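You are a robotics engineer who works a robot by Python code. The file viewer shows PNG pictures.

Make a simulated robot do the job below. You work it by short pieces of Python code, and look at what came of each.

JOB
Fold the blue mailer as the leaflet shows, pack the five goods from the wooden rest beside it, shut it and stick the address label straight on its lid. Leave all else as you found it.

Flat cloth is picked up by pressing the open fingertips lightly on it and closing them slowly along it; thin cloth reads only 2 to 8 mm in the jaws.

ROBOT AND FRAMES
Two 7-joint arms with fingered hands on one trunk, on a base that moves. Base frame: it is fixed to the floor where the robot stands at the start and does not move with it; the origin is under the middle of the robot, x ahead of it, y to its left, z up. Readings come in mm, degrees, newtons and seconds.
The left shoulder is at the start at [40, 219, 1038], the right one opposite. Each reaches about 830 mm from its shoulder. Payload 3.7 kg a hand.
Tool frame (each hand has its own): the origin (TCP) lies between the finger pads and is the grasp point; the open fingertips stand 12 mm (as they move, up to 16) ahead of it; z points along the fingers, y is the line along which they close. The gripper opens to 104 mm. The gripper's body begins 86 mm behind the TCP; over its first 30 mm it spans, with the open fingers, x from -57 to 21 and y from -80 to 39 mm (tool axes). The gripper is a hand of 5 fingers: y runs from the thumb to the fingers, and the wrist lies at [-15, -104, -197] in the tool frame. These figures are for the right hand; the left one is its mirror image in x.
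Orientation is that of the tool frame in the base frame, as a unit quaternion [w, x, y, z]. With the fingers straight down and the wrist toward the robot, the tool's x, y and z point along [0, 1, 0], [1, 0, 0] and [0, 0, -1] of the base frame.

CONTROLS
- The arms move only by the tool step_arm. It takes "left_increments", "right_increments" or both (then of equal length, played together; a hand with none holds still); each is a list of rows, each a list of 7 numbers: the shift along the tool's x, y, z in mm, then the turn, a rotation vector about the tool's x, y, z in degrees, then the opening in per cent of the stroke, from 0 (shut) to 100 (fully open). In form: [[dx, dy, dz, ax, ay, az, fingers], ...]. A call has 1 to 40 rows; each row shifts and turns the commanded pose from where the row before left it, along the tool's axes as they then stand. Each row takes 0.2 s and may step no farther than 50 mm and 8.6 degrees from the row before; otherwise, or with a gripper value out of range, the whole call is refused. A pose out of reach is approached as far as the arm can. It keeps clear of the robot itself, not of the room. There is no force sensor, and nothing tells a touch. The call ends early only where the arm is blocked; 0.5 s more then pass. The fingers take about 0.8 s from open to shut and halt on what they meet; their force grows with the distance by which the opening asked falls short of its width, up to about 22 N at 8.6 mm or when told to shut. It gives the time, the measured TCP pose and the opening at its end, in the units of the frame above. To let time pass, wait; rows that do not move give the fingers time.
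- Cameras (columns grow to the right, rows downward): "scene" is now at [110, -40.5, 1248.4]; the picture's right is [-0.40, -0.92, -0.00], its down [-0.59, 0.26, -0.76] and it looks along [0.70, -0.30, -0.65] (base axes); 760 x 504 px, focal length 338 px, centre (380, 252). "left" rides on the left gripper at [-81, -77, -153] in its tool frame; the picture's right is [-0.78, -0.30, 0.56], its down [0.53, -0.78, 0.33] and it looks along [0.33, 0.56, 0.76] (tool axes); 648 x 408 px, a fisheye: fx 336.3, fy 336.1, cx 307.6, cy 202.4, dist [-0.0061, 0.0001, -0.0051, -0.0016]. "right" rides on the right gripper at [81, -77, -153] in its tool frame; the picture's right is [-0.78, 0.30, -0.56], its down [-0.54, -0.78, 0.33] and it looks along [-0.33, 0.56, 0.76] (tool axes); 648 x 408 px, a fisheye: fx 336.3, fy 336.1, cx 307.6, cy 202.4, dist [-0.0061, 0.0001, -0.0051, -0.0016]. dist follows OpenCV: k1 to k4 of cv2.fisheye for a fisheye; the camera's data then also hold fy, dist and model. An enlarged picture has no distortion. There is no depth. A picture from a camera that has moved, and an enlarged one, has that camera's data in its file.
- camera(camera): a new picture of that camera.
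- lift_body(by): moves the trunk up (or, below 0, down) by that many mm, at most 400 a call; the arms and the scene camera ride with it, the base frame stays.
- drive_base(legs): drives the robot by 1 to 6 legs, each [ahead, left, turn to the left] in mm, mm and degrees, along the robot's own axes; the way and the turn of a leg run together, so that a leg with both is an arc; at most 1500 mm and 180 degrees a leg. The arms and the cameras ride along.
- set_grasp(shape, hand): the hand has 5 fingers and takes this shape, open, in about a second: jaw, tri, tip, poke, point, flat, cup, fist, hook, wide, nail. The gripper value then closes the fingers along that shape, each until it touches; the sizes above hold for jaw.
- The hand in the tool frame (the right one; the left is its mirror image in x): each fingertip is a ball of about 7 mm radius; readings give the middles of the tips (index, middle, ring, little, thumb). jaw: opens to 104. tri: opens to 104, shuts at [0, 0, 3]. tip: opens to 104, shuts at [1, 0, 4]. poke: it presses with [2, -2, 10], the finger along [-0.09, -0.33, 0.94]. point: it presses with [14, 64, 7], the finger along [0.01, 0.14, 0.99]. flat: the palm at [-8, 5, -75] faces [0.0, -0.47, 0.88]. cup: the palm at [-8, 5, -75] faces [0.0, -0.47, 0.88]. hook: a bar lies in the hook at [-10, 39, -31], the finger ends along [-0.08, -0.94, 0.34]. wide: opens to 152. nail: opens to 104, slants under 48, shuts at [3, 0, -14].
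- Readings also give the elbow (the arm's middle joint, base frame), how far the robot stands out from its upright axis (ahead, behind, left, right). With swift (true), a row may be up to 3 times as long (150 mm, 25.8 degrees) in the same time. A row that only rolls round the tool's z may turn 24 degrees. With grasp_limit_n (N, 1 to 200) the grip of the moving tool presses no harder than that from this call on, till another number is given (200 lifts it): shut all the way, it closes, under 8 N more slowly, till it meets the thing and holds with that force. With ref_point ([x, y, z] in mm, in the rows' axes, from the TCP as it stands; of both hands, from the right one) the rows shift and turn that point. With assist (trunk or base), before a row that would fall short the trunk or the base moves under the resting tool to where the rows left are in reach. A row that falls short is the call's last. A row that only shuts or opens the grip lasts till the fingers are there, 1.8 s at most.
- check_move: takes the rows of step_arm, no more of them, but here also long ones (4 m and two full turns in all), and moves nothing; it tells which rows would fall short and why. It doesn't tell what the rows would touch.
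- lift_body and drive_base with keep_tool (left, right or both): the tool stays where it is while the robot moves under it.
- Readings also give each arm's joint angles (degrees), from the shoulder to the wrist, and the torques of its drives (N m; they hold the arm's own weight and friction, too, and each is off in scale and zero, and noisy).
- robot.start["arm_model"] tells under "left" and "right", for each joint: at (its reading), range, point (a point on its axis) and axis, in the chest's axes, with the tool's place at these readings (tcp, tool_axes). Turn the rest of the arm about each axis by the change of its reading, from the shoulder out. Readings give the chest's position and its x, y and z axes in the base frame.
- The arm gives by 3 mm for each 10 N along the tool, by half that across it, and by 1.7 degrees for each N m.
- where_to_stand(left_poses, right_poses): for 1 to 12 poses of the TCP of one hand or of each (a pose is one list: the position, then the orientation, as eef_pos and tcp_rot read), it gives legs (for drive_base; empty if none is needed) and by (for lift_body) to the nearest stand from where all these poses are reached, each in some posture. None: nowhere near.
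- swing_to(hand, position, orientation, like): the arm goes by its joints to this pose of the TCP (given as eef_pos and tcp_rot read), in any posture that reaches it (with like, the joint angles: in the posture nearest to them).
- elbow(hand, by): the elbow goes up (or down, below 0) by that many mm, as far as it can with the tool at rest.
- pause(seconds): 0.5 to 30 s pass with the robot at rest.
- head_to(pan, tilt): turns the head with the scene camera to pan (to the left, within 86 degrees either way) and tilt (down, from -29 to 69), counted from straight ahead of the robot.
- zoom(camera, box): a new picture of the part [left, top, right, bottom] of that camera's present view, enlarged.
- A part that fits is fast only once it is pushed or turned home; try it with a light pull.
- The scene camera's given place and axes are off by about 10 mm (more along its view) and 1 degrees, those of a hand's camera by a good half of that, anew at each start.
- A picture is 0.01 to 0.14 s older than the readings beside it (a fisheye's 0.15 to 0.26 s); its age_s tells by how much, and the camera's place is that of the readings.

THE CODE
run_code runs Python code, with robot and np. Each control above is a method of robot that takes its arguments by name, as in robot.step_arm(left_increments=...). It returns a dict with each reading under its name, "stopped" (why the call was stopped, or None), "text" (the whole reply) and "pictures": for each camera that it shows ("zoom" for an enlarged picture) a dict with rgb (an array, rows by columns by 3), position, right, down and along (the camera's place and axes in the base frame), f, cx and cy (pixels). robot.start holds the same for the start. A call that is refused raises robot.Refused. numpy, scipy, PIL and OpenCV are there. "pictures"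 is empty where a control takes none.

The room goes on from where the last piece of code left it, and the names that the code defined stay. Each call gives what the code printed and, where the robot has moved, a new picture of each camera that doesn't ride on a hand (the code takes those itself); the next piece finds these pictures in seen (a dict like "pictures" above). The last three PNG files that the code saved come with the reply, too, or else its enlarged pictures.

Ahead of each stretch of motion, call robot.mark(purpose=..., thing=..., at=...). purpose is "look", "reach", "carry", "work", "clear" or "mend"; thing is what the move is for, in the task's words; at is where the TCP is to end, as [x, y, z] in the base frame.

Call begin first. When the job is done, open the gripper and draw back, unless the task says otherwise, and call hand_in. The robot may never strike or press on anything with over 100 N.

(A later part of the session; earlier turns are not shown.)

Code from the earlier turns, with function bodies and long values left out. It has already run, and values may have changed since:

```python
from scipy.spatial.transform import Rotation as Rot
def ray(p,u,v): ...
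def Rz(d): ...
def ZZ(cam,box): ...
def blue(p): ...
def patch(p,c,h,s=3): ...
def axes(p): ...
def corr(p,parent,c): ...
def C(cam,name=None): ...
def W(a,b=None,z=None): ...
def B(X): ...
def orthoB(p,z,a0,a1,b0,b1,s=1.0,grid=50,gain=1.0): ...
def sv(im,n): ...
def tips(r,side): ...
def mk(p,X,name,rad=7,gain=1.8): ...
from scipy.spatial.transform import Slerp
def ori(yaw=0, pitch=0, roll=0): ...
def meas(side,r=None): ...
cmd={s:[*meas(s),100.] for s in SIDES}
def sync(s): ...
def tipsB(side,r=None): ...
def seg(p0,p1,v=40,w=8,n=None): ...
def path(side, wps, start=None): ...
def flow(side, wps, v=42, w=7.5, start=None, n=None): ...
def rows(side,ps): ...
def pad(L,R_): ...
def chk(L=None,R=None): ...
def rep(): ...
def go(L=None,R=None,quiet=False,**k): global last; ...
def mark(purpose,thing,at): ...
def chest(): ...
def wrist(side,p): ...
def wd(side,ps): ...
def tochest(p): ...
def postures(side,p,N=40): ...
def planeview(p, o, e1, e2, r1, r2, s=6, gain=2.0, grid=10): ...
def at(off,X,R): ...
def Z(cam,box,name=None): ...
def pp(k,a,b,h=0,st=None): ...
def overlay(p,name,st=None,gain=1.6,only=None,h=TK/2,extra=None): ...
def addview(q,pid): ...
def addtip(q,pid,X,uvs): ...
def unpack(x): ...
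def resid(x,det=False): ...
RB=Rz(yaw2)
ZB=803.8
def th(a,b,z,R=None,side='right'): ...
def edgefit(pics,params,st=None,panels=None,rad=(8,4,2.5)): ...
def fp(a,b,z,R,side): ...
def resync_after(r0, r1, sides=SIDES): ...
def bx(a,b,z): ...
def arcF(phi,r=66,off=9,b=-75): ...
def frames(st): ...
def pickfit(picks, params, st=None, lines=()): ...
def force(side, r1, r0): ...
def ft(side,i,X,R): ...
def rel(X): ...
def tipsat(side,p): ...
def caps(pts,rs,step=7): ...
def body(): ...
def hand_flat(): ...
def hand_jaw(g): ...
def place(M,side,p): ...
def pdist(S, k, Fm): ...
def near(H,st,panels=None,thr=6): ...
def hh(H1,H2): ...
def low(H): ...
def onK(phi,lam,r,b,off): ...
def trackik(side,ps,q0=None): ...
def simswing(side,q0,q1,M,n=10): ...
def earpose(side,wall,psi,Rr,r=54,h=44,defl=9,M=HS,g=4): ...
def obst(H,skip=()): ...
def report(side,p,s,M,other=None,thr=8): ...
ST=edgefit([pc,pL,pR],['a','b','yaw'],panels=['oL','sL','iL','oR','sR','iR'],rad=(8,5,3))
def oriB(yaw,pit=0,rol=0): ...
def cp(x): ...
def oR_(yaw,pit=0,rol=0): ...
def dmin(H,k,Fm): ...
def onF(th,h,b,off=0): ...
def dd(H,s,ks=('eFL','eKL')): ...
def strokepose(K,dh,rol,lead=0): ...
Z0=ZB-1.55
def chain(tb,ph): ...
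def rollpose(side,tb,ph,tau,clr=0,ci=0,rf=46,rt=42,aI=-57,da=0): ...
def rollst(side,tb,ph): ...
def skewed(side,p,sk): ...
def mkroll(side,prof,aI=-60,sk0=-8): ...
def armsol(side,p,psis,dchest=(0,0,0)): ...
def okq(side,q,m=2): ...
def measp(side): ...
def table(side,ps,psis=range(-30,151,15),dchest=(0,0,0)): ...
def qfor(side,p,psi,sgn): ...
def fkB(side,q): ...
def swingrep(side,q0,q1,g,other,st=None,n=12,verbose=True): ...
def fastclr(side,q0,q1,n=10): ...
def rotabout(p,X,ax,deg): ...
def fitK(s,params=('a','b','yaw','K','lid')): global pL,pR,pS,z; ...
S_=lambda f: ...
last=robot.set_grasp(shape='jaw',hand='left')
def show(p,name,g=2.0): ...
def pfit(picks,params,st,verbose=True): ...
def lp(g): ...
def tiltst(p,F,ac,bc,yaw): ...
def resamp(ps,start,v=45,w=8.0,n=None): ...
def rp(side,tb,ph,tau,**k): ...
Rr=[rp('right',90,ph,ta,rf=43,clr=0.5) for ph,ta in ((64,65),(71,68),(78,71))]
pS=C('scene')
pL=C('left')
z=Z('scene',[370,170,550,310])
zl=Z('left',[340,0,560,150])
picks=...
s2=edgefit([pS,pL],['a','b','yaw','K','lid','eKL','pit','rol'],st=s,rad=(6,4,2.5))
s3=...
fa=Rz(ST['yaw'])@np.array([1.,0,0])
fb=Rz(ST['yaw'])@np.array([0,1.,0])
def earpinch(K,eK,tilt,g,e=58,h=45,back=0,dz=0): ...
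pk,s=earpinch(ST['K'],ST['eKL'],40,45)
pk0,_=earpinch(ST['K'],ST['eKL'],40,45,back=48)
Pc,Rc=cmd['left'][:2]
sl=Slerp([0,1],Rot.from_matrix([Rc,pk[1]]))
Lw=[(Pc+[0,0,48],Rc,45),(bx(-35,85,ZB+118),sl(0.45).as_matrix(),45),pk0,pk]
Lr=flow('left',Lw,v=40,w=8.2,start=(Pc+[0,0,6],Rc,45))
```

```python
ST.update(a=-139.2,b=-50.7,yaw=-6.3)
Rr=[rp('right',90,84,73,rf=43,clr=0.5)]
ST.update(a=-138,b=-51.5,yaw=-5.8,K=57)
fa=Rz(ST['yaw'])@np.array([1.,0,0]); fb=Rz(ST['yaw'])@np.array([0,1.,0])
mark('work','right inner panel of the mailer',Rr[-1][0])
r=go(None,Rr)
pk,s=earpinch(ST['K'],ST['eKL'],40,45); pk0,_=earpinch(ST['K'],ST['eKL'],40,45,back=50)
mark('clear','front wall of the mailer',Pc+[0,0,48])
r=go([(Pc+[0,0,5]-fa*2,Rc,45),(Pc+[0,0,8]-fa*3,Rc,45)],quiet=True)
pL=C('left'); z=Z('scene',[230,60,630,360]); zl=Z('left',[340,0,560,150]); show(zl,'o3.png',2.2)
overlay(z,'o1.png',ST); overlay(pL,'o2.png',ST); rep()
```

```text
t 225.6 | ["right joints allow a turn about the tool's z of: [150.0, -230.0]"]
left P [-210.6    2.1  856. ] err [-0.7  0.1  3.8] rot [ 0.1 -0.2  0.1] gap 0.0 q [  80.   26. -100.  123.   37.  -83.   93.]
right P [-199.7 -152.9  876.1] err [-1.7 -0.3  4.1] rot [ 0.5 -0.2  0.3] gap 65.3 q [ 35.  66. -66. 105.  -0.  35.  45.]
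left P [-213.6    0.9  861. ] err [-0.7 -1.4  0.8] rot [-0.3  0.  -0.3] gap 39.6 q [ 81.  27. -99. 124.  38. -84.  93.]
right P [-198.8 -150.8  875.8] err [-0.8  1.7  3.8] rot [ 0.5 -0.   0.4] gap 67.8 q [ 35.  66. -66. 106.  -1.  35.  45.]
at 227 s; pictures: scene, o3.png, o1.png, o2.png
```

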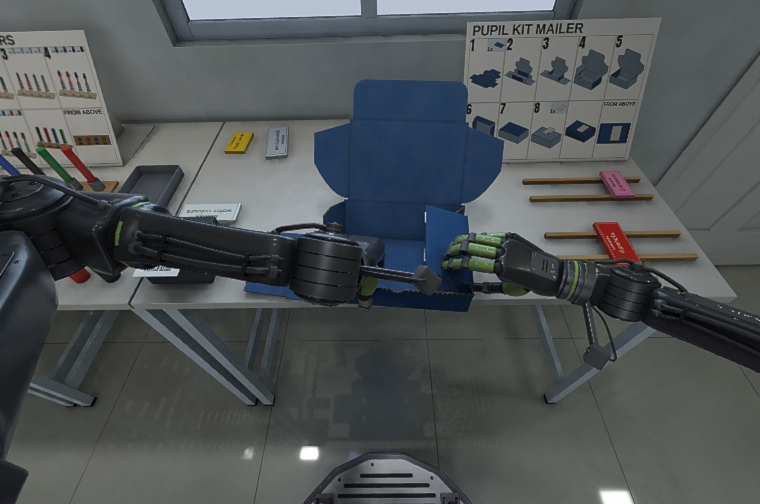

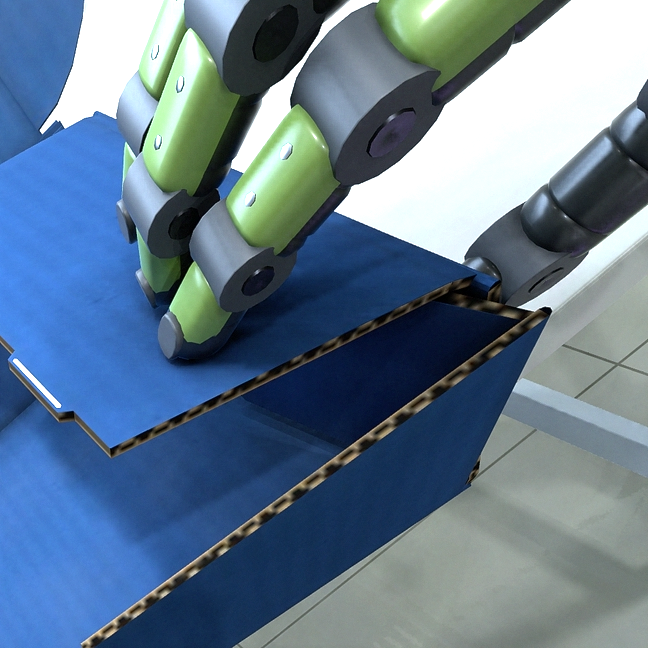

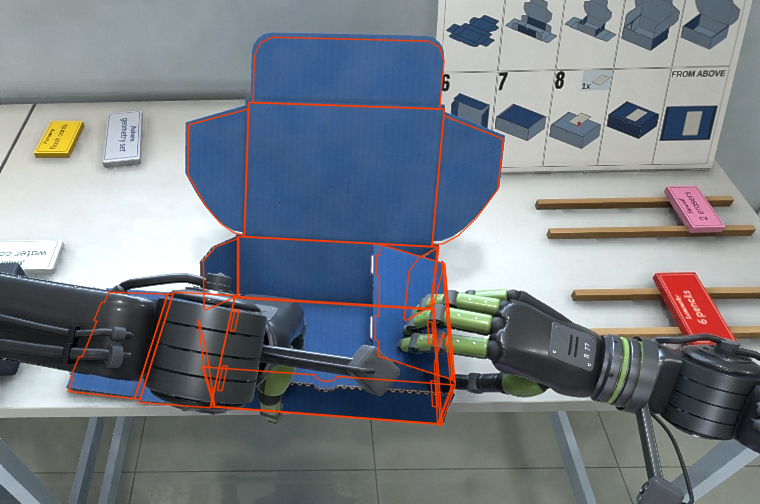

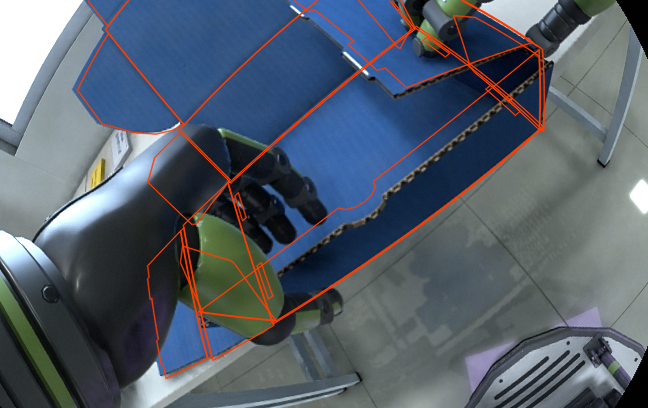

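```python
ST.update(F=81)
Lw=[(Pc+[0,0,48]-fa*3,Rc,45),(bx(-35,85,ZB+118),sl(0.45).as_matrix(),45),pk0]
Lr=flow('left',Lw,v=40,w=8.2)
mark('reach','back left ear of the mailer',pk[0])
r=go(Lr)
pS=C('scene'); pL=C('left'); z=Z('scene',[230,60,630,360])
s=edgefit([pS,pL,z],['a','b','yaw','K','lid','eKL','F','eFL'],st=dict(ST),panels=['base','K','lid','tuck','dR','eKL','oL','sL','iL','F','eFL'],rad=(8,4,2.5))
overlay(z,'o1.png',s); overlay(pL,'o2.png',s); zl=Z('left',[200,0,500,200]); show(zl,'o3.png',2.4)
```

```text
t 230.3 | ["left joints allow a turn about the tool's z of: [210.0, -40.0]"]
left P [-94.5  98.9 908.2] err [-1.4 -2.5  1.3] rot [-0.2 -0.  -0.2] gap 46.2 q [ 110.   42. -141.   94.   20.   32.   18.]
right P [-199.1 -150.7  875.4] err [-1.1  1.9  3.4] rot [ 0.3 -0.   0.3] gap 67.4 q [ 35.  66. -66. 105.  -1.  34.  45.]
{'a': -133.5, 'b': -48.9, 'yaw': -5.9, 'K': 58.9, 'lid': -6.8, 'eKL': 70.1, 'F': 76.0, 'eFL': 68.9} [122, 35, 166] res 0.49
at 230 s; pictures: scene, o1.png, o2.png, o3.png
```

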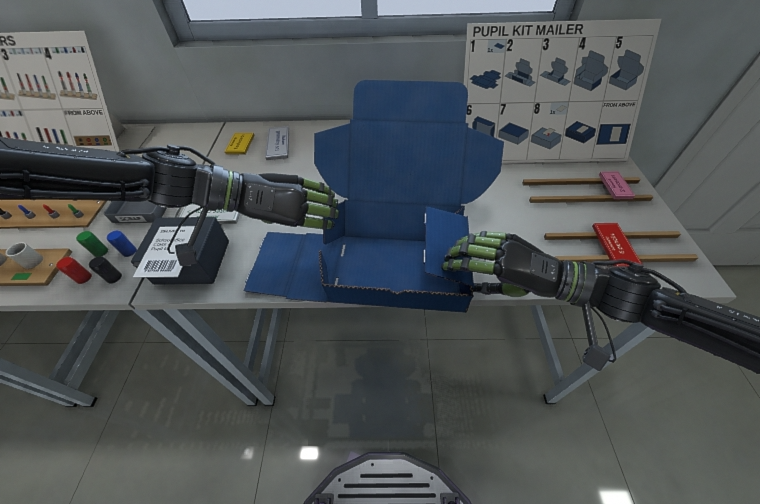

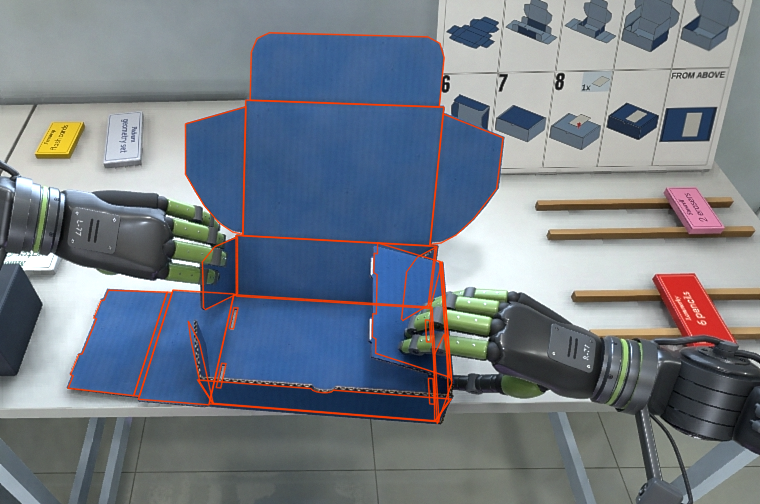

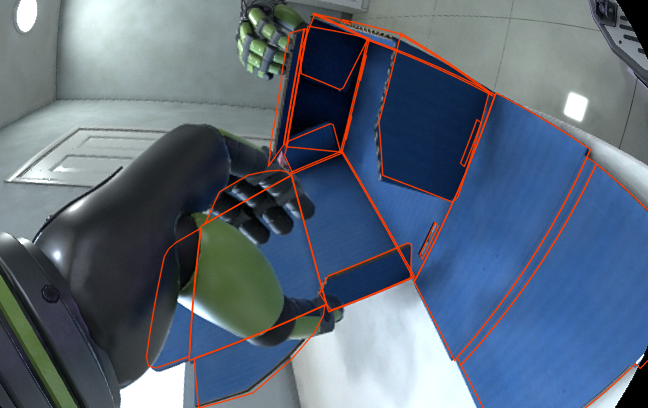

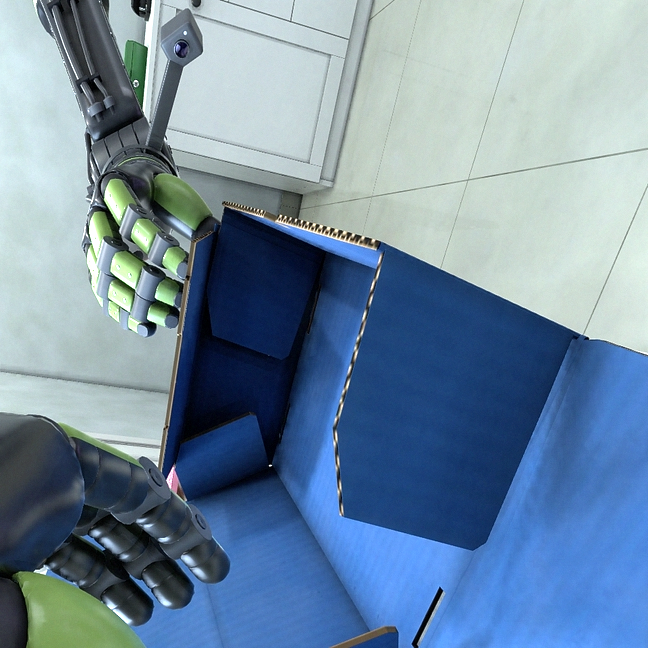

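```python
s=edgefit([pS,pL,z],['a','b','yaw','K','lid','eKL','F','eFL','pit','dz','rol'],st=s,panels=['base','K','lid','tuck','dR','eKL','oL','sL','iL','F','eFL'],rad=(6,4,2.5))
print([pp('base',a,b,0,s).round(1) for a,b in ((-79,123),(79,123),(79,-123),(-79,-123))])
sk=dict(s)
X=pp('eKL',79.2+45,119.9+58,0,s); print(X, pk[0])
overlay(Z('left',[250,150,520,340]),'o1.png',s,gain=2)
```

```text
{'a': -134.0, 'b': -48.8, 'yaw': -5.8, 'K': 61.0, 'lid': -12.1, 'eKL': 71.2, 'F': 76.7, 'eFL': 68.6, 'pit': -0.7, 'dz': 1.5, 'rol': 0.1} [138, 38, 168] res 0.45
[array([-200. ,   81.6,  803. ]), array([-42.9,  65.5, 804.9]), array([ -67.9, -179.2,  804.6]), array([-225. , -163.1,  802.7])]
[-68.   83.7 870.6] [-66.   82.  869.6]
at 230 s; pictures: o1.png
```

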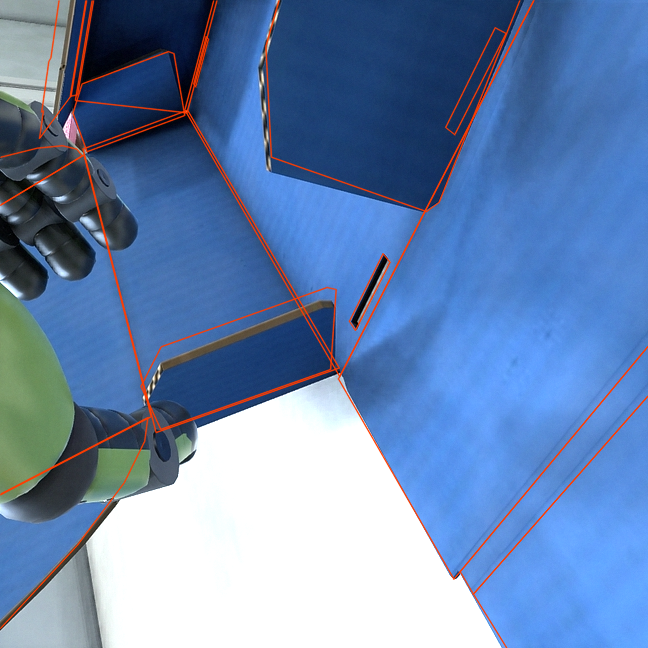

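```python
ST.update(a=-134.5,b=-49,yaw=-5.85,K=59,eKL=69,F=76.5,eFL=69,lid=-9)
fa=Rz(ST['yaw'])@np.array([1.,0,0]); fb=Rz(ST['yaw'])@np.array([0,1.,0])
off=np.array([1.2,2.2,-1.2])
sh=lambda p,d: (p[0]+d,p[1],p[2])
pk=sh(earpinch(59,69,40,45)[0],off); pkm=sh(earpinch(59,69,40,45,back=24)[0],off)
r=go([pkm,pk,(pk[0],pk[1],0)],quiet=True); print(last['left_finger_gap'],last['t'])
r=go([(pk[0],pk[1],0)],quiet=True); print(last['left_finger_gap'],last['t'])
mark('work','back wall of the mailer',earpinch(90,70,20,0)[0][0])
Lk=[sh(earpinch(K_,70,ti,0,dz=-pr_)[0],off) for K_,ti,pr_ in ((61,39,2),(66,35,3.5),(72,31,4),(78,27,4),(84,24,4),(90,21,4))]
r=go(Lk)
pS=C('scene'); pL=C('left'); z=Z('scene',[230,30,630,330])
s=dict(ST); s.update(K=88,eKR=92)
s=edgefit([pS,pL,z],['a','b','yaw','K','lid','F','eFL'],st=s,panels=['base','K','lid','tuck','dR','oL','sL','iL','F','eFL'],rad=(10,5,2.5))
overlay(z,'o1.png',s); overlay(pL,'o2.png',s); zl=Z('left',[200,0,460,170]); show(zl,'o3.png',2.6)
```

```text
0.3 233.9
0.2 234.3
t 236.0 | ["left joints allow a turn about the tool's z of: [240.0, -220.0]"]
left P [-94.2  85.4 850.8] err [ 0.3 -4.3  8.7] rot [-0.6 -0.7 -0.6] gap 0.2 q [ 105.   28. -138.   81.  -10.   40.   54.]
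right P [-199.5 -152.   875. ] err [-1.5  0.5  3. ] rot [ 0.3 -0.2  0.1] gap 68.7 q [ 35.  66. -66. 105.  -1.  34.  45.]
{'a': -135.7, 'b': -47.1, 'yaw': -5.8, 'K': 87.3, 'lid': -11.4, 'F': 80.5, 'eFL': 74.3} [101, 70, 127] res 0.73
at 236 s; pictures: scene, o1.png, o2.png, o3.png
```

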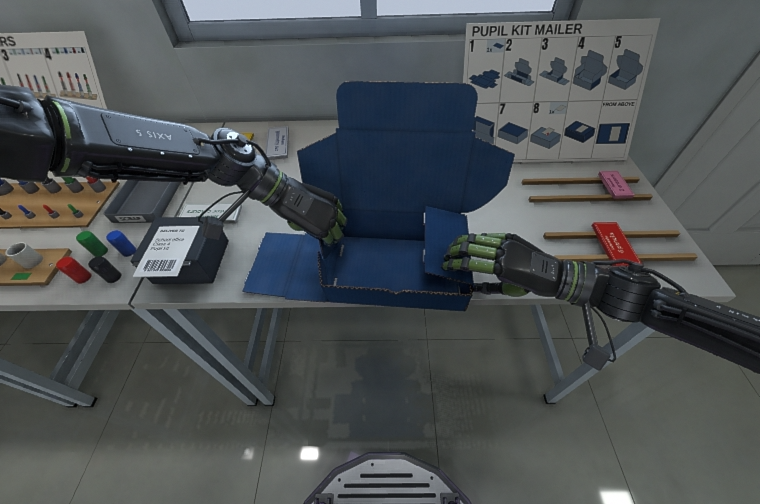

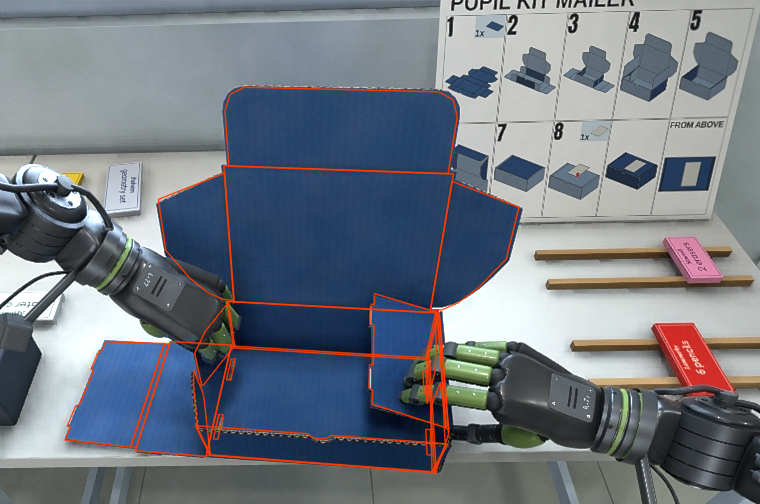

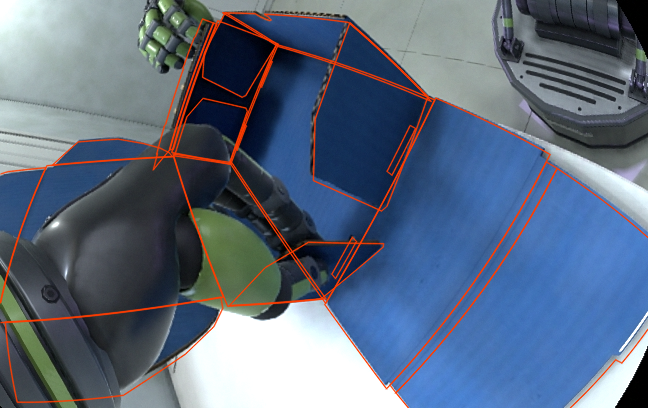

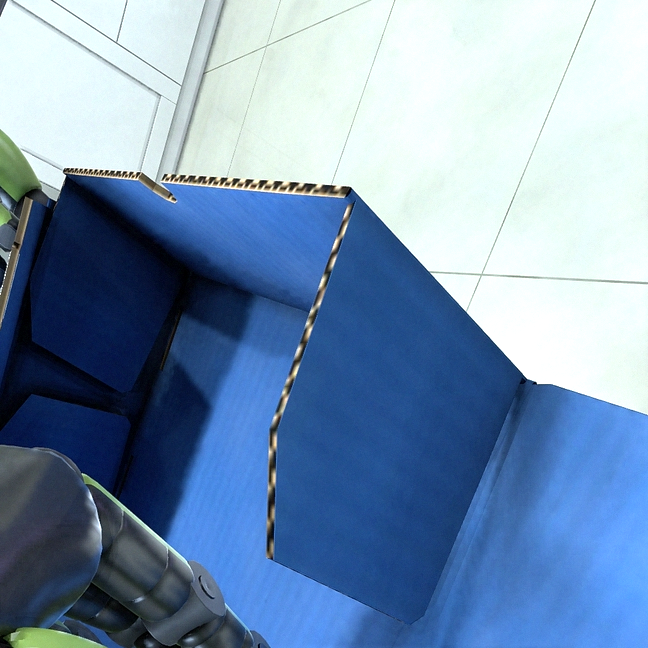

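```python
ST.update(a=-135.5,b=-47.6,yaw=-5.8,K=89,F=78,lid=-11,eKR=90)
print([rel(t).round(1) for t in tipsB('right')], rel(cmd['right'][0]).round(1), cmd['right'][2])
offR=np.array([1.2,-0.8,-1.5])
Rr=[sh(rp('right',90,ph,ta,rf=44,rt=42,clr=0,aI=-62),offR) for ph,ta in ((88,75),(98,78),(108,81),(118,84),(128,87))]
print([rel(p[0]).round(0) for p in Rr],[round(p[2]) for p in Rr])
mark('work','right inner panel of the mailer',Rr[-1][0])
r=go(None,resamp(Rr,cmd['right'],w=6.5))
s=rollst('right',90,125)
pS=C('scene'); pL=C('left'); z=Z('scene',[370,170,550,320])
overlay(z,'o1.png',s,only=['iR','K','F']); zl=Z('left',[130,0,330,180]); show(zl,'o3.png',2.6); overlay(zl,'o2.png',s,only=['iR','F','eFR','eKR'],gain=2.6)
print([rel(t).round(1) for t in tipsB('right')])
```

```text
[array([-57.2, -79.2, 901.4]), array([-41.3, -83.7, 905.1]), array([-26.1, -90.9, 911.4]), array([ -16.7, -101.2,  921.8]), array([ -52.2, -135. ,  841. ])] [ -51.5 -110.7  872. ] 64.65240436562365
[array([ -48., -107.,  869.]), array([ -47., -106.,  865.]), array([ -46., -105.,  861.]), array([ -46., -106.,  857.]), array([ -45., -107.,  853.])] [64, 59, 55, 50, 44]
t 237.5 | ["right joints allow a turn about the tool's z of: [170.0, -360.0]"]
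left P [-96.1  87.2 847.6] err [-1.6 -2.6  5.5] rot [-0.4 -0.1 -0.3] gap 0.2 q [ 105.   28. -138.   80.  -10.   40.   55.]
right P [-193.1 -147.2  855.6] err [-2.   1.9  2.6] rot [ 0.3 -0.2  0.1] gap 54.8 q [ 71.  62. -95. 103. -35.  35.  92.]
[array([-52.9, -70.2, 868. ]), array([-35.8, -70.5, 868.5]), array([-18.6, -74.6, 871.7]), array([ -6.1, -80.3, 883.4]), array([ -47.3, -133.3,  838.4])]
at 238 s; pictures: scene, o1.png, o3.png, o2.png
```

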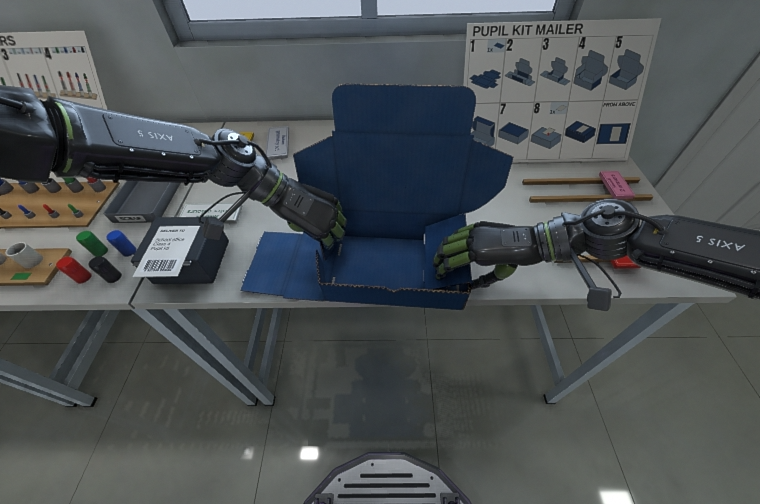

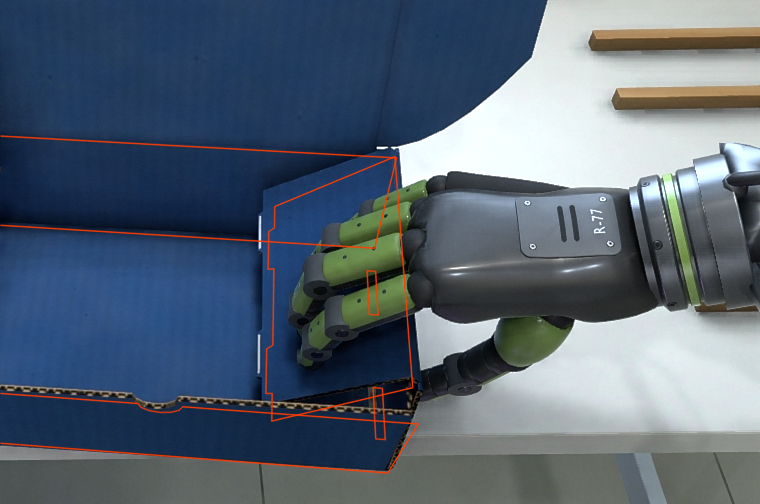

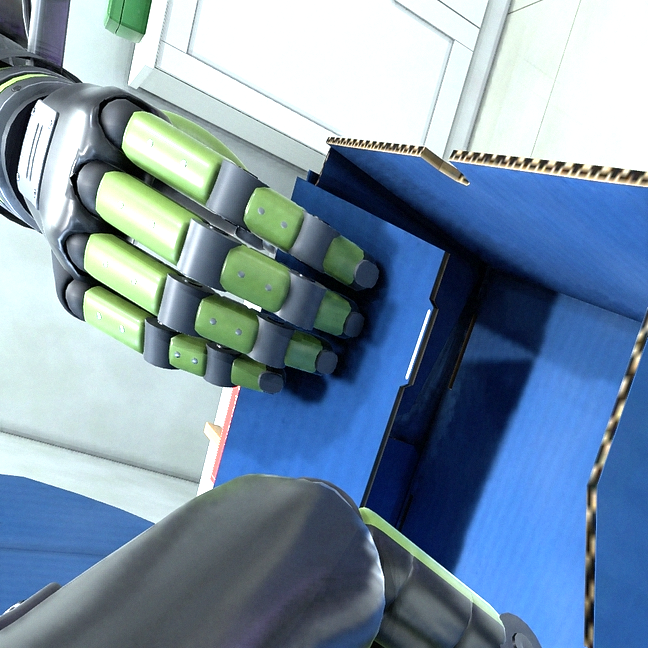

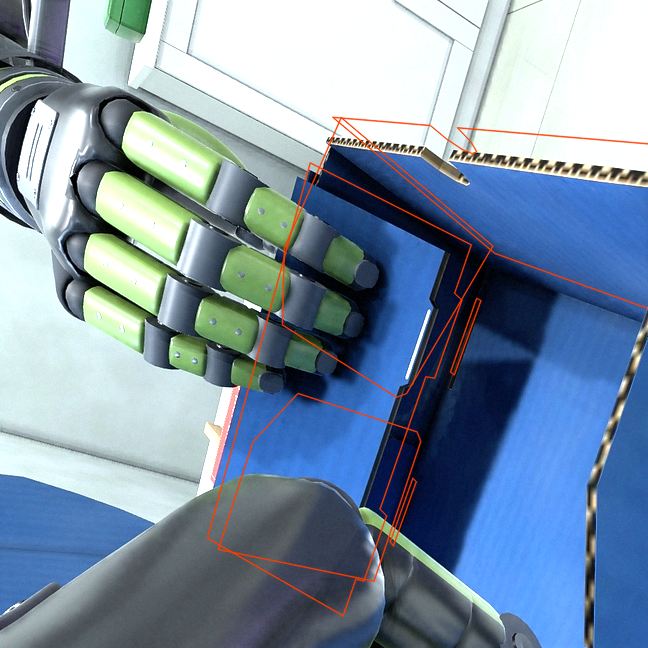

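```python
def fresh():
    global last
    r=robot.camera(camera='scene')
    if 'right_finger_gap' in r: last=r
    return r
r=fresh(); print([k for k in r.keys()][:8]); rep(); print([rel(t).round(1) for t in tipsB('right')]); print(last['right_fingertips'])
pS=C('scene'); pL=C('left'); zz_=Z('scene',[230,30,630,330])
s=dict(rollst('right',90,112)); s.update(F=82)
s=edgefit([pS,pL,zz_],['a','b','yaw','K','lid','F','eFL'],st=s,panels=['base','K','lid','tuck','dR','oL','sL','iL','F','eFL'],rad=(10,5,2.5))
picks=[(z,'iR',73.6,-284.7,263,191),(z,'iR',-73.6,-284.7,263,403),(z,'iR',76.4,-208.5,392,151),(z,'iR',-76.4,-208.5,411,379),(zl,'iR',-73.6,-284.7,447,251),(zl,'iR',-76.4,-208.5,298,179)]
s=pfit(picks,['oR','sR','iR'],s)
overlay(z,'o1.png',s,only=['iR','K','F']);overlay(zl,'o2.png',s,only=['iR','F','eFR','eKR'],gain=2.6); zr=Z('right',[150,100,450,400]); show(zr,'o3.png',2.2)
```

```text
['stopped', 'text', 'taken', 'pictures']
left P [-96.1  87.2 847.6] err [-1.6 -2.6  5.5] rot [-0.4 -0.1 -0.3] gap 0.2 q [ 105.   28. -138.   80.  -10.   40.   55.]
right P [-193.1 -147.2  855.6] err [-2.   1.9  2.6] rot [ 0.3 -0.2  0.1] gap 54.8 q [ 71.  62. -95. 103. -35.  35.  92.]
[array([-52.9, -70.2, 868. ]), array([-35.8, -70.5, 868.5]), array([-18.6, -74.6, 871.7]), array([ -6.1, -80.3, 883.4]), array([ -47.3, -133.3,  838.4])]
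[[5.7, 36.7, 3.6], [-11.4, 36.6, 3.9], [-28.8, 34.2, 0.2], [-42.0, 34.1, -12.2], [0.3, -33.0, 3.2]]
{'a': -133.2, 'b': -41.2, 'yaw': -6.0, 'K': 90.2, 'lid': -10.4, 'F': 82.6, 'eFL': 75.8} [97, 42, 116] res 0.59
{'oR': 87.2, 'sR': 37.8, 'iR': 83.3} [ 2. -0. -2.  1.  1. -0. -1.  1.  0. -5.  1. -8.]
at 238 s; pictures: o1.png, o2.png, o3.png
```

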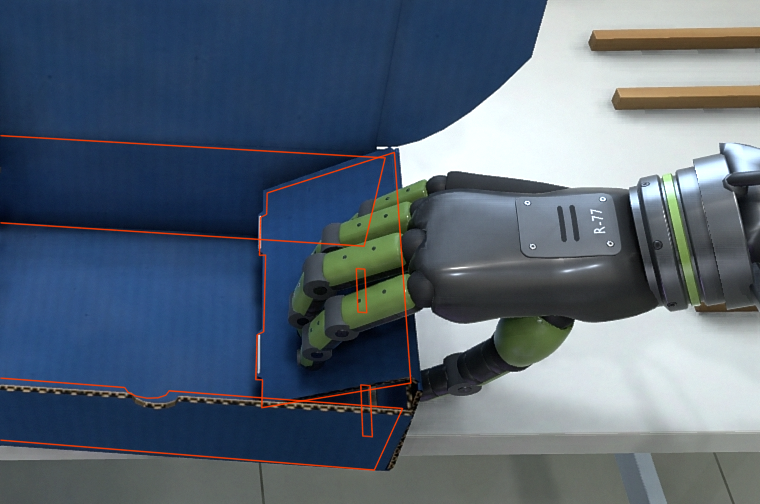

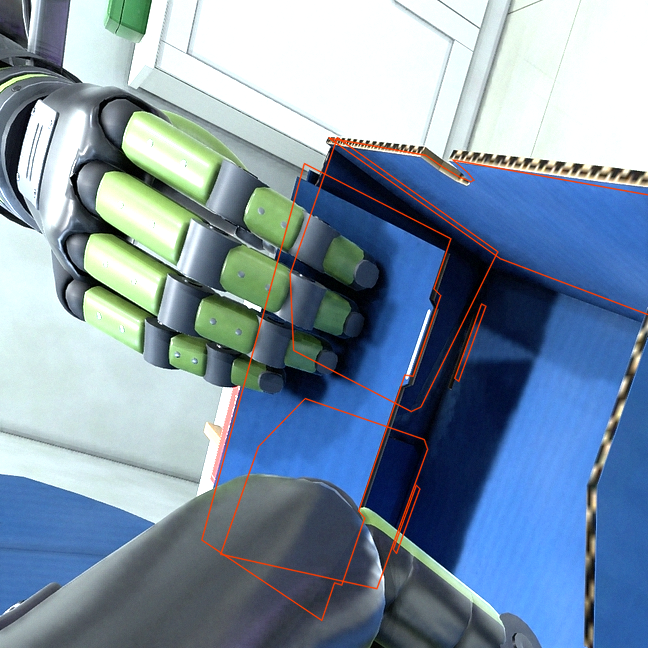

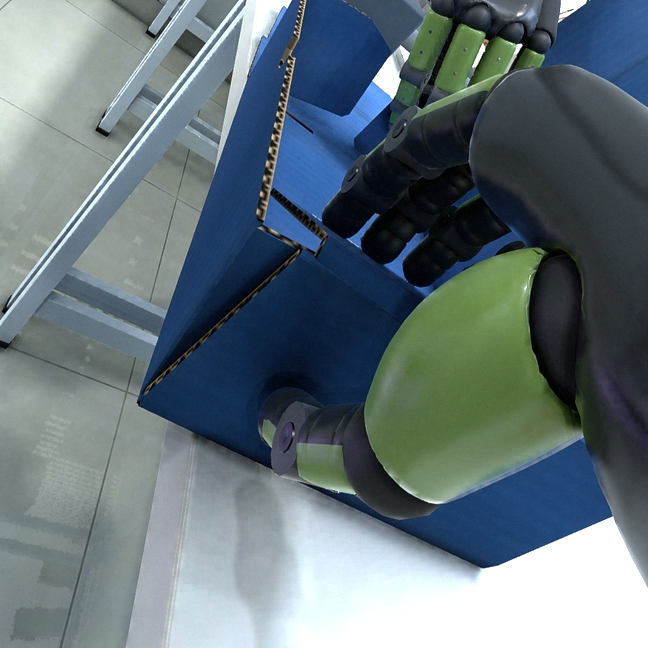

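```python
ST.update(a=-134.5,b=-46,yaw=-5.8,F=82.5,K=90)
Rr=[sh(rp('right',90,ph,ta,rf=45,rt=42,clr=0,aI=-62),offR) for ph,ta in ((138,88),(148,90),(157,90),(165,90),(173,90),(180,90))]
Rr=[(p[0],p[1],max(p[2]-3,0)) for p in Rr]+[(Rr[-1][0],Rr[-1][1],0)]
print([rel(p[0]).round(0) for p in Rr],[round(p[2]) for p in Rr])
mark('work','right inner panel of the mailer',Rr[-1][0])
r=go(None,Rr)
s=rollst('right',90,175)
pS=C('scene'); pL=C('left'); z=Z('scene',[370,170,550,320])
overlay(z,'o1.png',s,only=['iR','K','F']); zl=Z('left',[130,0,330,180]); show(zl,'o3.png',2.8); zr=Z('right',[150,100,450,400]); show(zr,'o2.png',2.2)
print([rel(t).round(1) for t in tipsB('right')])
```

```text
[array([ -45., -108.,  849.]), array([ -44., -110.,  846.]), array([ -44., -113.,  843.]), array([ -44., -115.,  841.]), array([ -44., -118.,  840.]), array([ -44., -120.,  839.]), array([ -44., -120.,  839.])] [35, 29, 23, 17, 12, 6, 0]
t 244.1 | ["right joints allow a turn about the tool's z of: [10.0, -320.0]"]
left P [-96.4  87.7 847.1] err [-1.9 -2.   5. ] rot [-0.4 -0.1 -0.4] gap 0.2 q [ 105.   28. -138.   80.  -10.   41.   55.]
right P [-189.4 -151.3  855.5] err [ 1.5  9.9 16.5] rot [ 2.3 -1.4  0.2] gap 53.9 q [ 101.   48. -122.  106.  -64.   36.  135.]
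[array([-49.6, -74.8, 851.3]), array([-32.5, -72.2, 850.8]), array([-17.1, -76.4, 855.3]), array([ -2.4, -78.8, 867.9]), array([ -44.8, -140.5,  854.7])]
at 245 s; pictures: scene, o1.png, o3.png, o2.png
```

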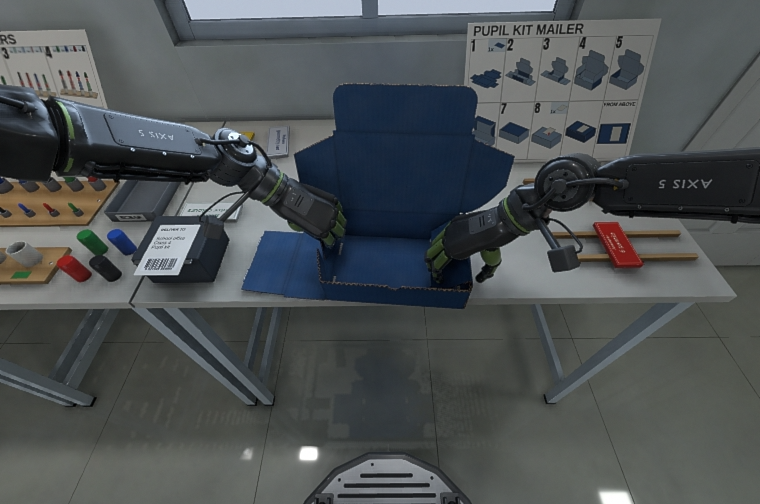

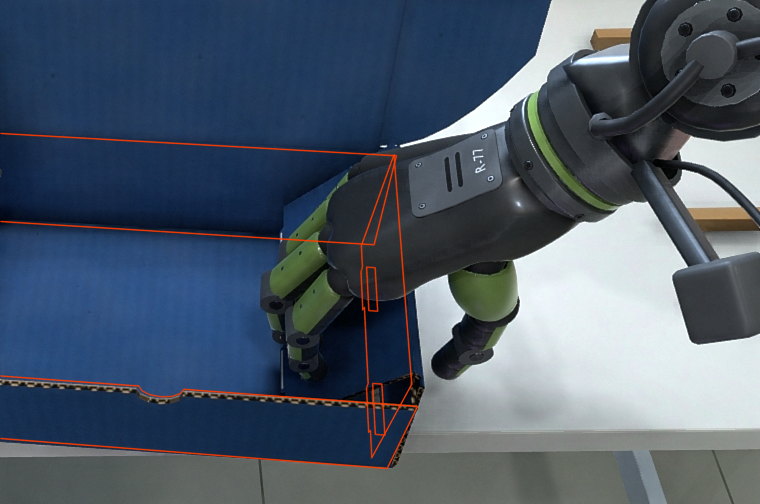

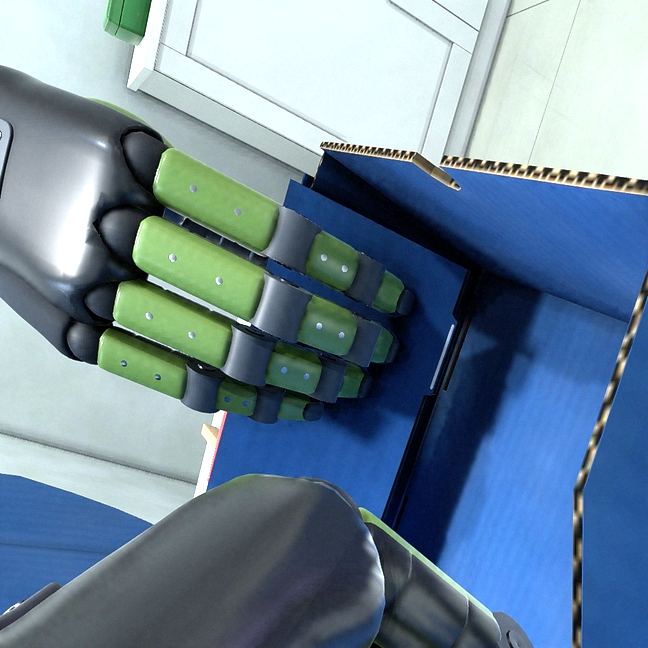

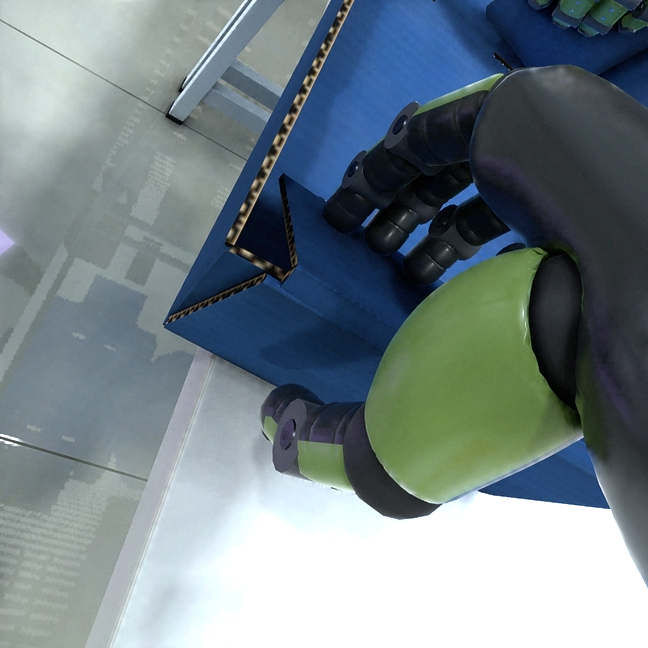

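```python
print(last['stopped']); print(last['text'][:1800])
print(last['right_fingertips'])
```

```text
None
t: 244.1
left_eef_pos: [541.6, -323.9, 847.1]
left_tcp_rot: [0.054, 0.941, -0.289, 0.166]
left_finger_gap: 0.2
left_shape: jaw
left_fingertips: [[-4.8, 3.7, 2.9], [12.2, 3.3, 4.3], [27.2, 2.7, 0.2], [42.0, 2.0, -11.7], [0.6, -7.9, 1.7]]
left_joint angles: [104.8, 27.9, -138.5, 80.1, -9.6, 40.8, 55.0]
left_joint torques: [18.82, -0.18, 4.84, -3.45, -0.01, -0.33, 0.36]
left_elbow: [377.6, -48.4, 1204.1]
right_eef_pos: [416.4, -547.8, 855.5]
right_tcp_rot: [0.008, 0.118, 0.993, -0.02]
right_finger_gap: 53.9
right_shape: jaw
right_fingertips: [[5.6, 35.7, 2.7], [-11.5, 38.3, 3.5], [-27.0, 33.9, -0.5], [-41.9, 30.9, -12.7], [1.0, -30.1, 1.9]]
right_joint angles: [101.1, 48.1, -121.8, 106.3, -63.5, 36.3, 134.6]
right_joint torques: [3.3, 1.76, -6.55, -4.27, -2.92, 2.51, -0.39]
right_elbow: [210.8, -830.1, 1178.5]
right joints allow a turn about the tool's z of: [10.0, -320.0]
trunk travel left (down, up): [-385.0, 86.0]
robot x, y, heading: [7.7, -357.4, -7.7]
stands out: [565.0, 356.0, 436.0, 519.0]
chest position: [11.1, -356.5, 1145.8]
chest axes: [[0.9909, -0.1345, 0.001], [0.1345, 0.9909, -0.0012], [-0.0009, 0.0013, 1.0]]
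head pan, tilt: [0.0, 51.9]
[[5.6, 35.7, 2.7], [-11.5, 38.3, 3.5], [-27.0, 33.9, -0.5], [-41.9, 30.9, -12.7], [1.0, -30.1, 1.9]]
at 245 s; pictures: none, as the robot has not moved
```

```python
zr=Z('right',[235,165,315,255]); show(zr,'o1.png',2.4)
zl=Z('left',[190,20,290,120]); show(zl,'o2.png',3.2)
z=Z('scene',[415,195,505,255]); show(z,'o3.png',2.4)
```

```text
at 248 s; pictures: o1.png, o2.png, o3.png
```

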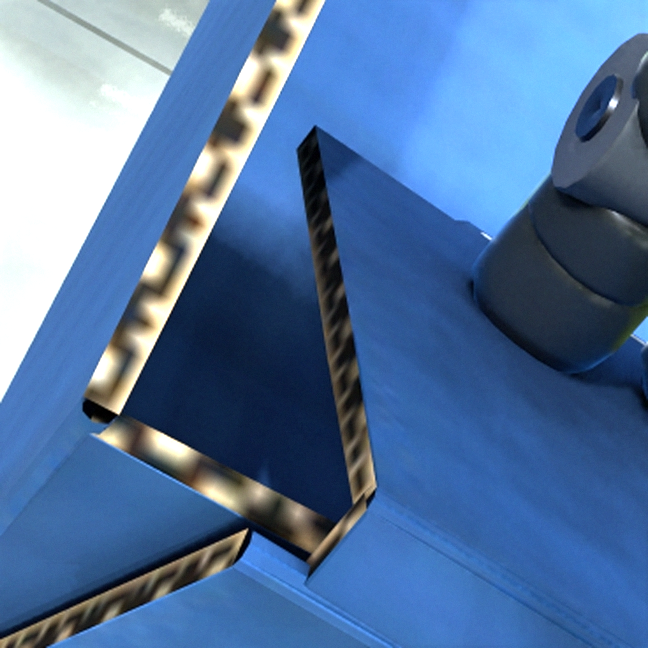

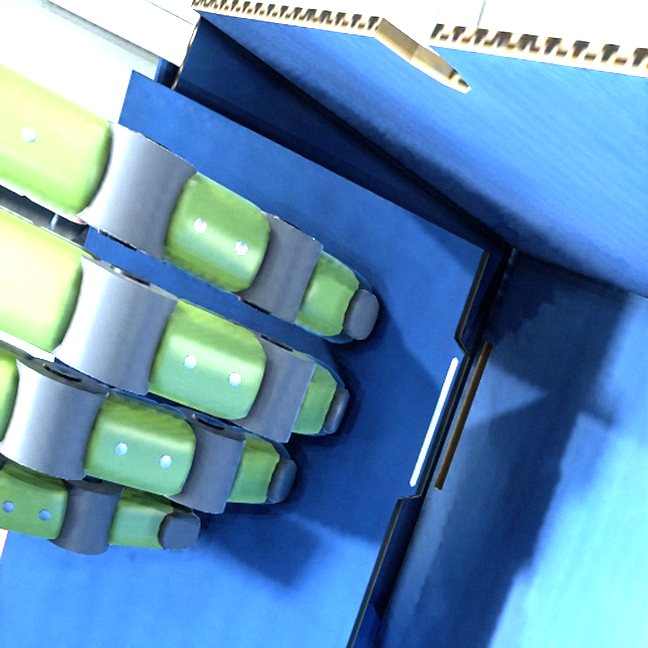

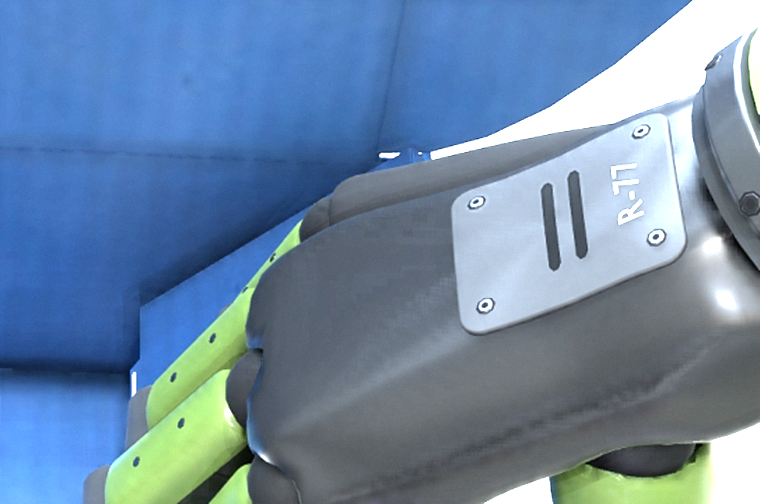

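```python
def onplane(p,u,v,X0,n):
    r_=ray(p,u,v); 
    if isinstance(r_,tuple): o,d=r_
    else: o,d=np.array(p['position']),r_
    o=B(o); d=RB.T@np.array(d); t=((X0-o)@n)/(d@n); return o+t*d
fa=Rz(ST['yaw'])@np.array([1.,0,0]); fb=Rz(ST['yaw'])@np.array([0,1.,0])
for nm,u,v,a_ in (('outer top outer',238,565,-80.5),('outer top inner',248,529,-80.5),('spine low out',308,578,-76.4),('spine low in',308,558,-76.4),('spine hi out',372,503,-76.4),('spine hi in',364,492,-76.4),('inner root top',376,490,-76.4),('inner root under',352,508,-76.4),('tip top',317,126,-73.6),('tip under',298,148,-73.6)):
    print(nm,(rel(onplane(zr,u,v,bx(a_,0,0),fa))-[0,0,Z0]).round(1))
for nm,u,v,s_ in (('F corner',100,412,120.2),('ear root out',95,436,121.45),('ear root in',122,416,118.35),('ear far in',335,522,118.35),('ear far out',305,556,121.45)):
    print(nm,(rel(onplane(zr,u,v,bx(0,-s_,0),fb))-[0,0,Z0]).round(1))
zr2=Z('right',[200,220,300,300]); show(zr2,'o1.png',2.4)
```

```text
outer top outer [ -80.5 -129.2   92.5]
outer top inner [ -80.5 -126.8   91.6]
spine low out [ -76.4 -127.6   92.1]
spine low in [ -76.4 -126.    90.9]
spine hi out [ -76.4 -123.9   96.4]
spine hi in [ -76.4 -122.7   94.7]
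inner root top [ -76.4 -123.    96.2]
inner root under [ -76.4 -123.6   94. ]
tip top [-73.6 -72.7  46.3]
tip under [-73.6 -74.2  44.1]
F corner [ -87.7 -120.2   80.1]
ear root out [ -87.2 -121.5   79.7]
ear root in [ -85.7 -118.3   77.3]
ear far in [ -71.7 -118.3   80.5]
ear far out [ -72.8 -121.5   80.8]
at 250 s; pictures: o1.png
```

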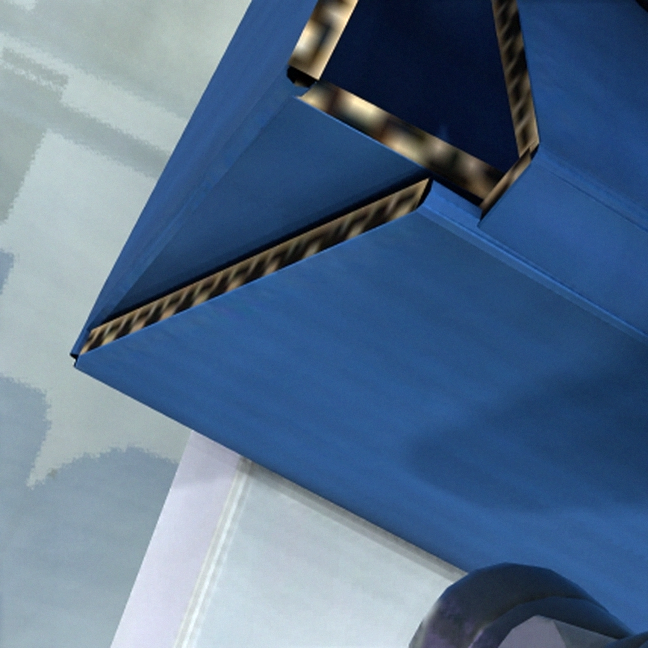

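```python
pR=C('right'); pL=C('left'); pS=C('scene')
s=dict(rollst('right',90,135)); s.update(sR=43,iR=92,a=-130,b=-46)
zr=Z('right',[330,40,450,170]); overlay(pR,'o1.png',s,gain=2); show(zr,'o2.png',2.6)
zl=Z('left',[250,190,430,330]); show(zl,'o3.png',2.6)
```

```text
at 253 s; pictures: o1.png, o2.png, o3.png
```

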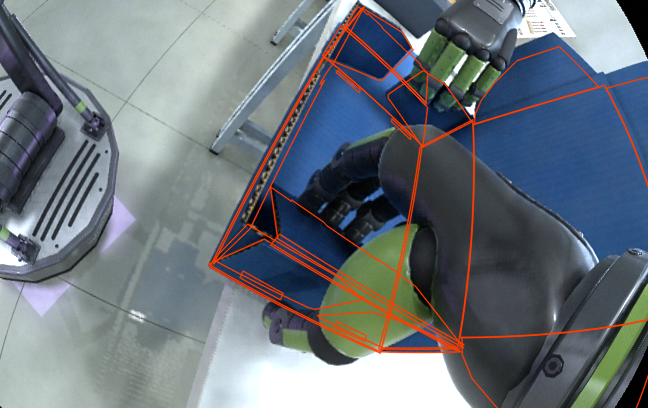

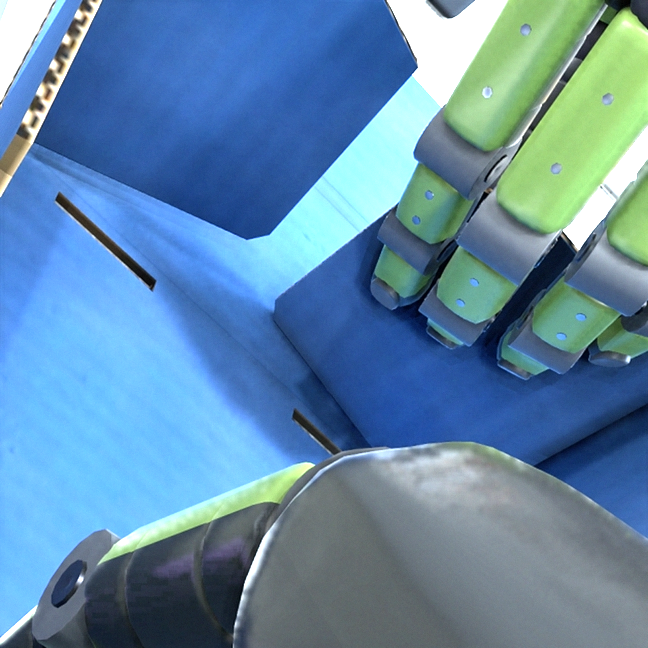

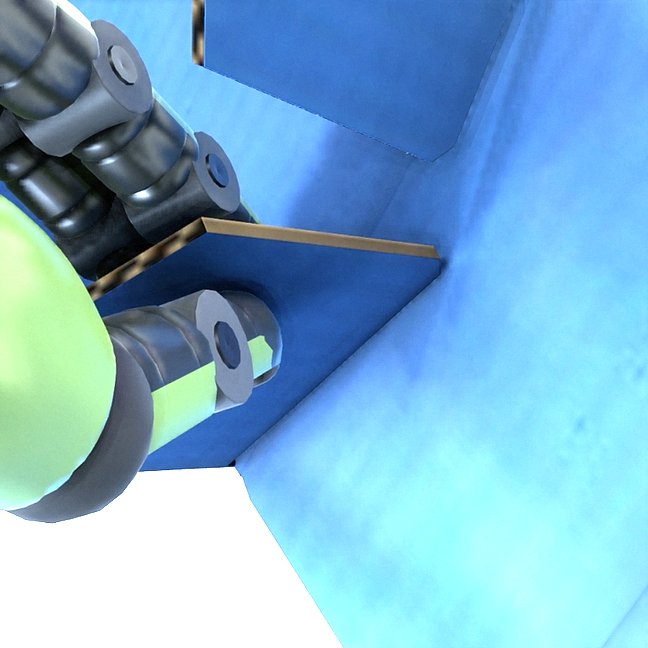

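```python
mark('mend','back wall of the mailer',cmd['left'][0]+[3,0,6])
Pl_=cmd['left'][0].copy()
r=go([(Pl_+fa*1.5+[0,0,3.5],cmd['left'][1],0),(Pl_+fa*3.5+[0,0,6.5],cmd['left'][1],0),(Pl_+fa*3.5+[0,0,6.5],cmd['left'][1],0)])
print(last['right_joint torques'],[rel(t).round(1) for t in tipsB('right')])
zr=Z('right',[200,150,340,290]); show(zr,'o1.png',2.4); zl=Z('left',[250,190,430,330]); show(zl,'o3.png',2.6)
```

```text
t 254.0 | ["left joints allow a turn about the tool's z of: [240.0, -220.0]"]
left P [-93.9  89.6 849.2] err [-2.9  0.2  0.6] rot [-0.2  0.4 -0.6] gap 0.2 q [ 103.   29. -135.   79.  -15.   42.   59.]
right P [-188.8 -153.1  855.4] err [ 2.1  8.2 16.4] rot [ 2.  -1.3  0.2] gap 53.8 q [ 101.   48. -122.  106.  -64.   36.  134.]
[4.28, 2.0, -5.6, -4.11, -2.73, 2.35, -0.35] [array([-48.8, -76.5, 851.1]), array([-31.7, -73.8, 850.5]), array([-16.3, -78. , 855. ]), array([ -1.6, -80.4, 867.6]), array([ -44. , -142.2,  854.7])]
at 255 s; pictures: scene, o1.png, o3.png
```

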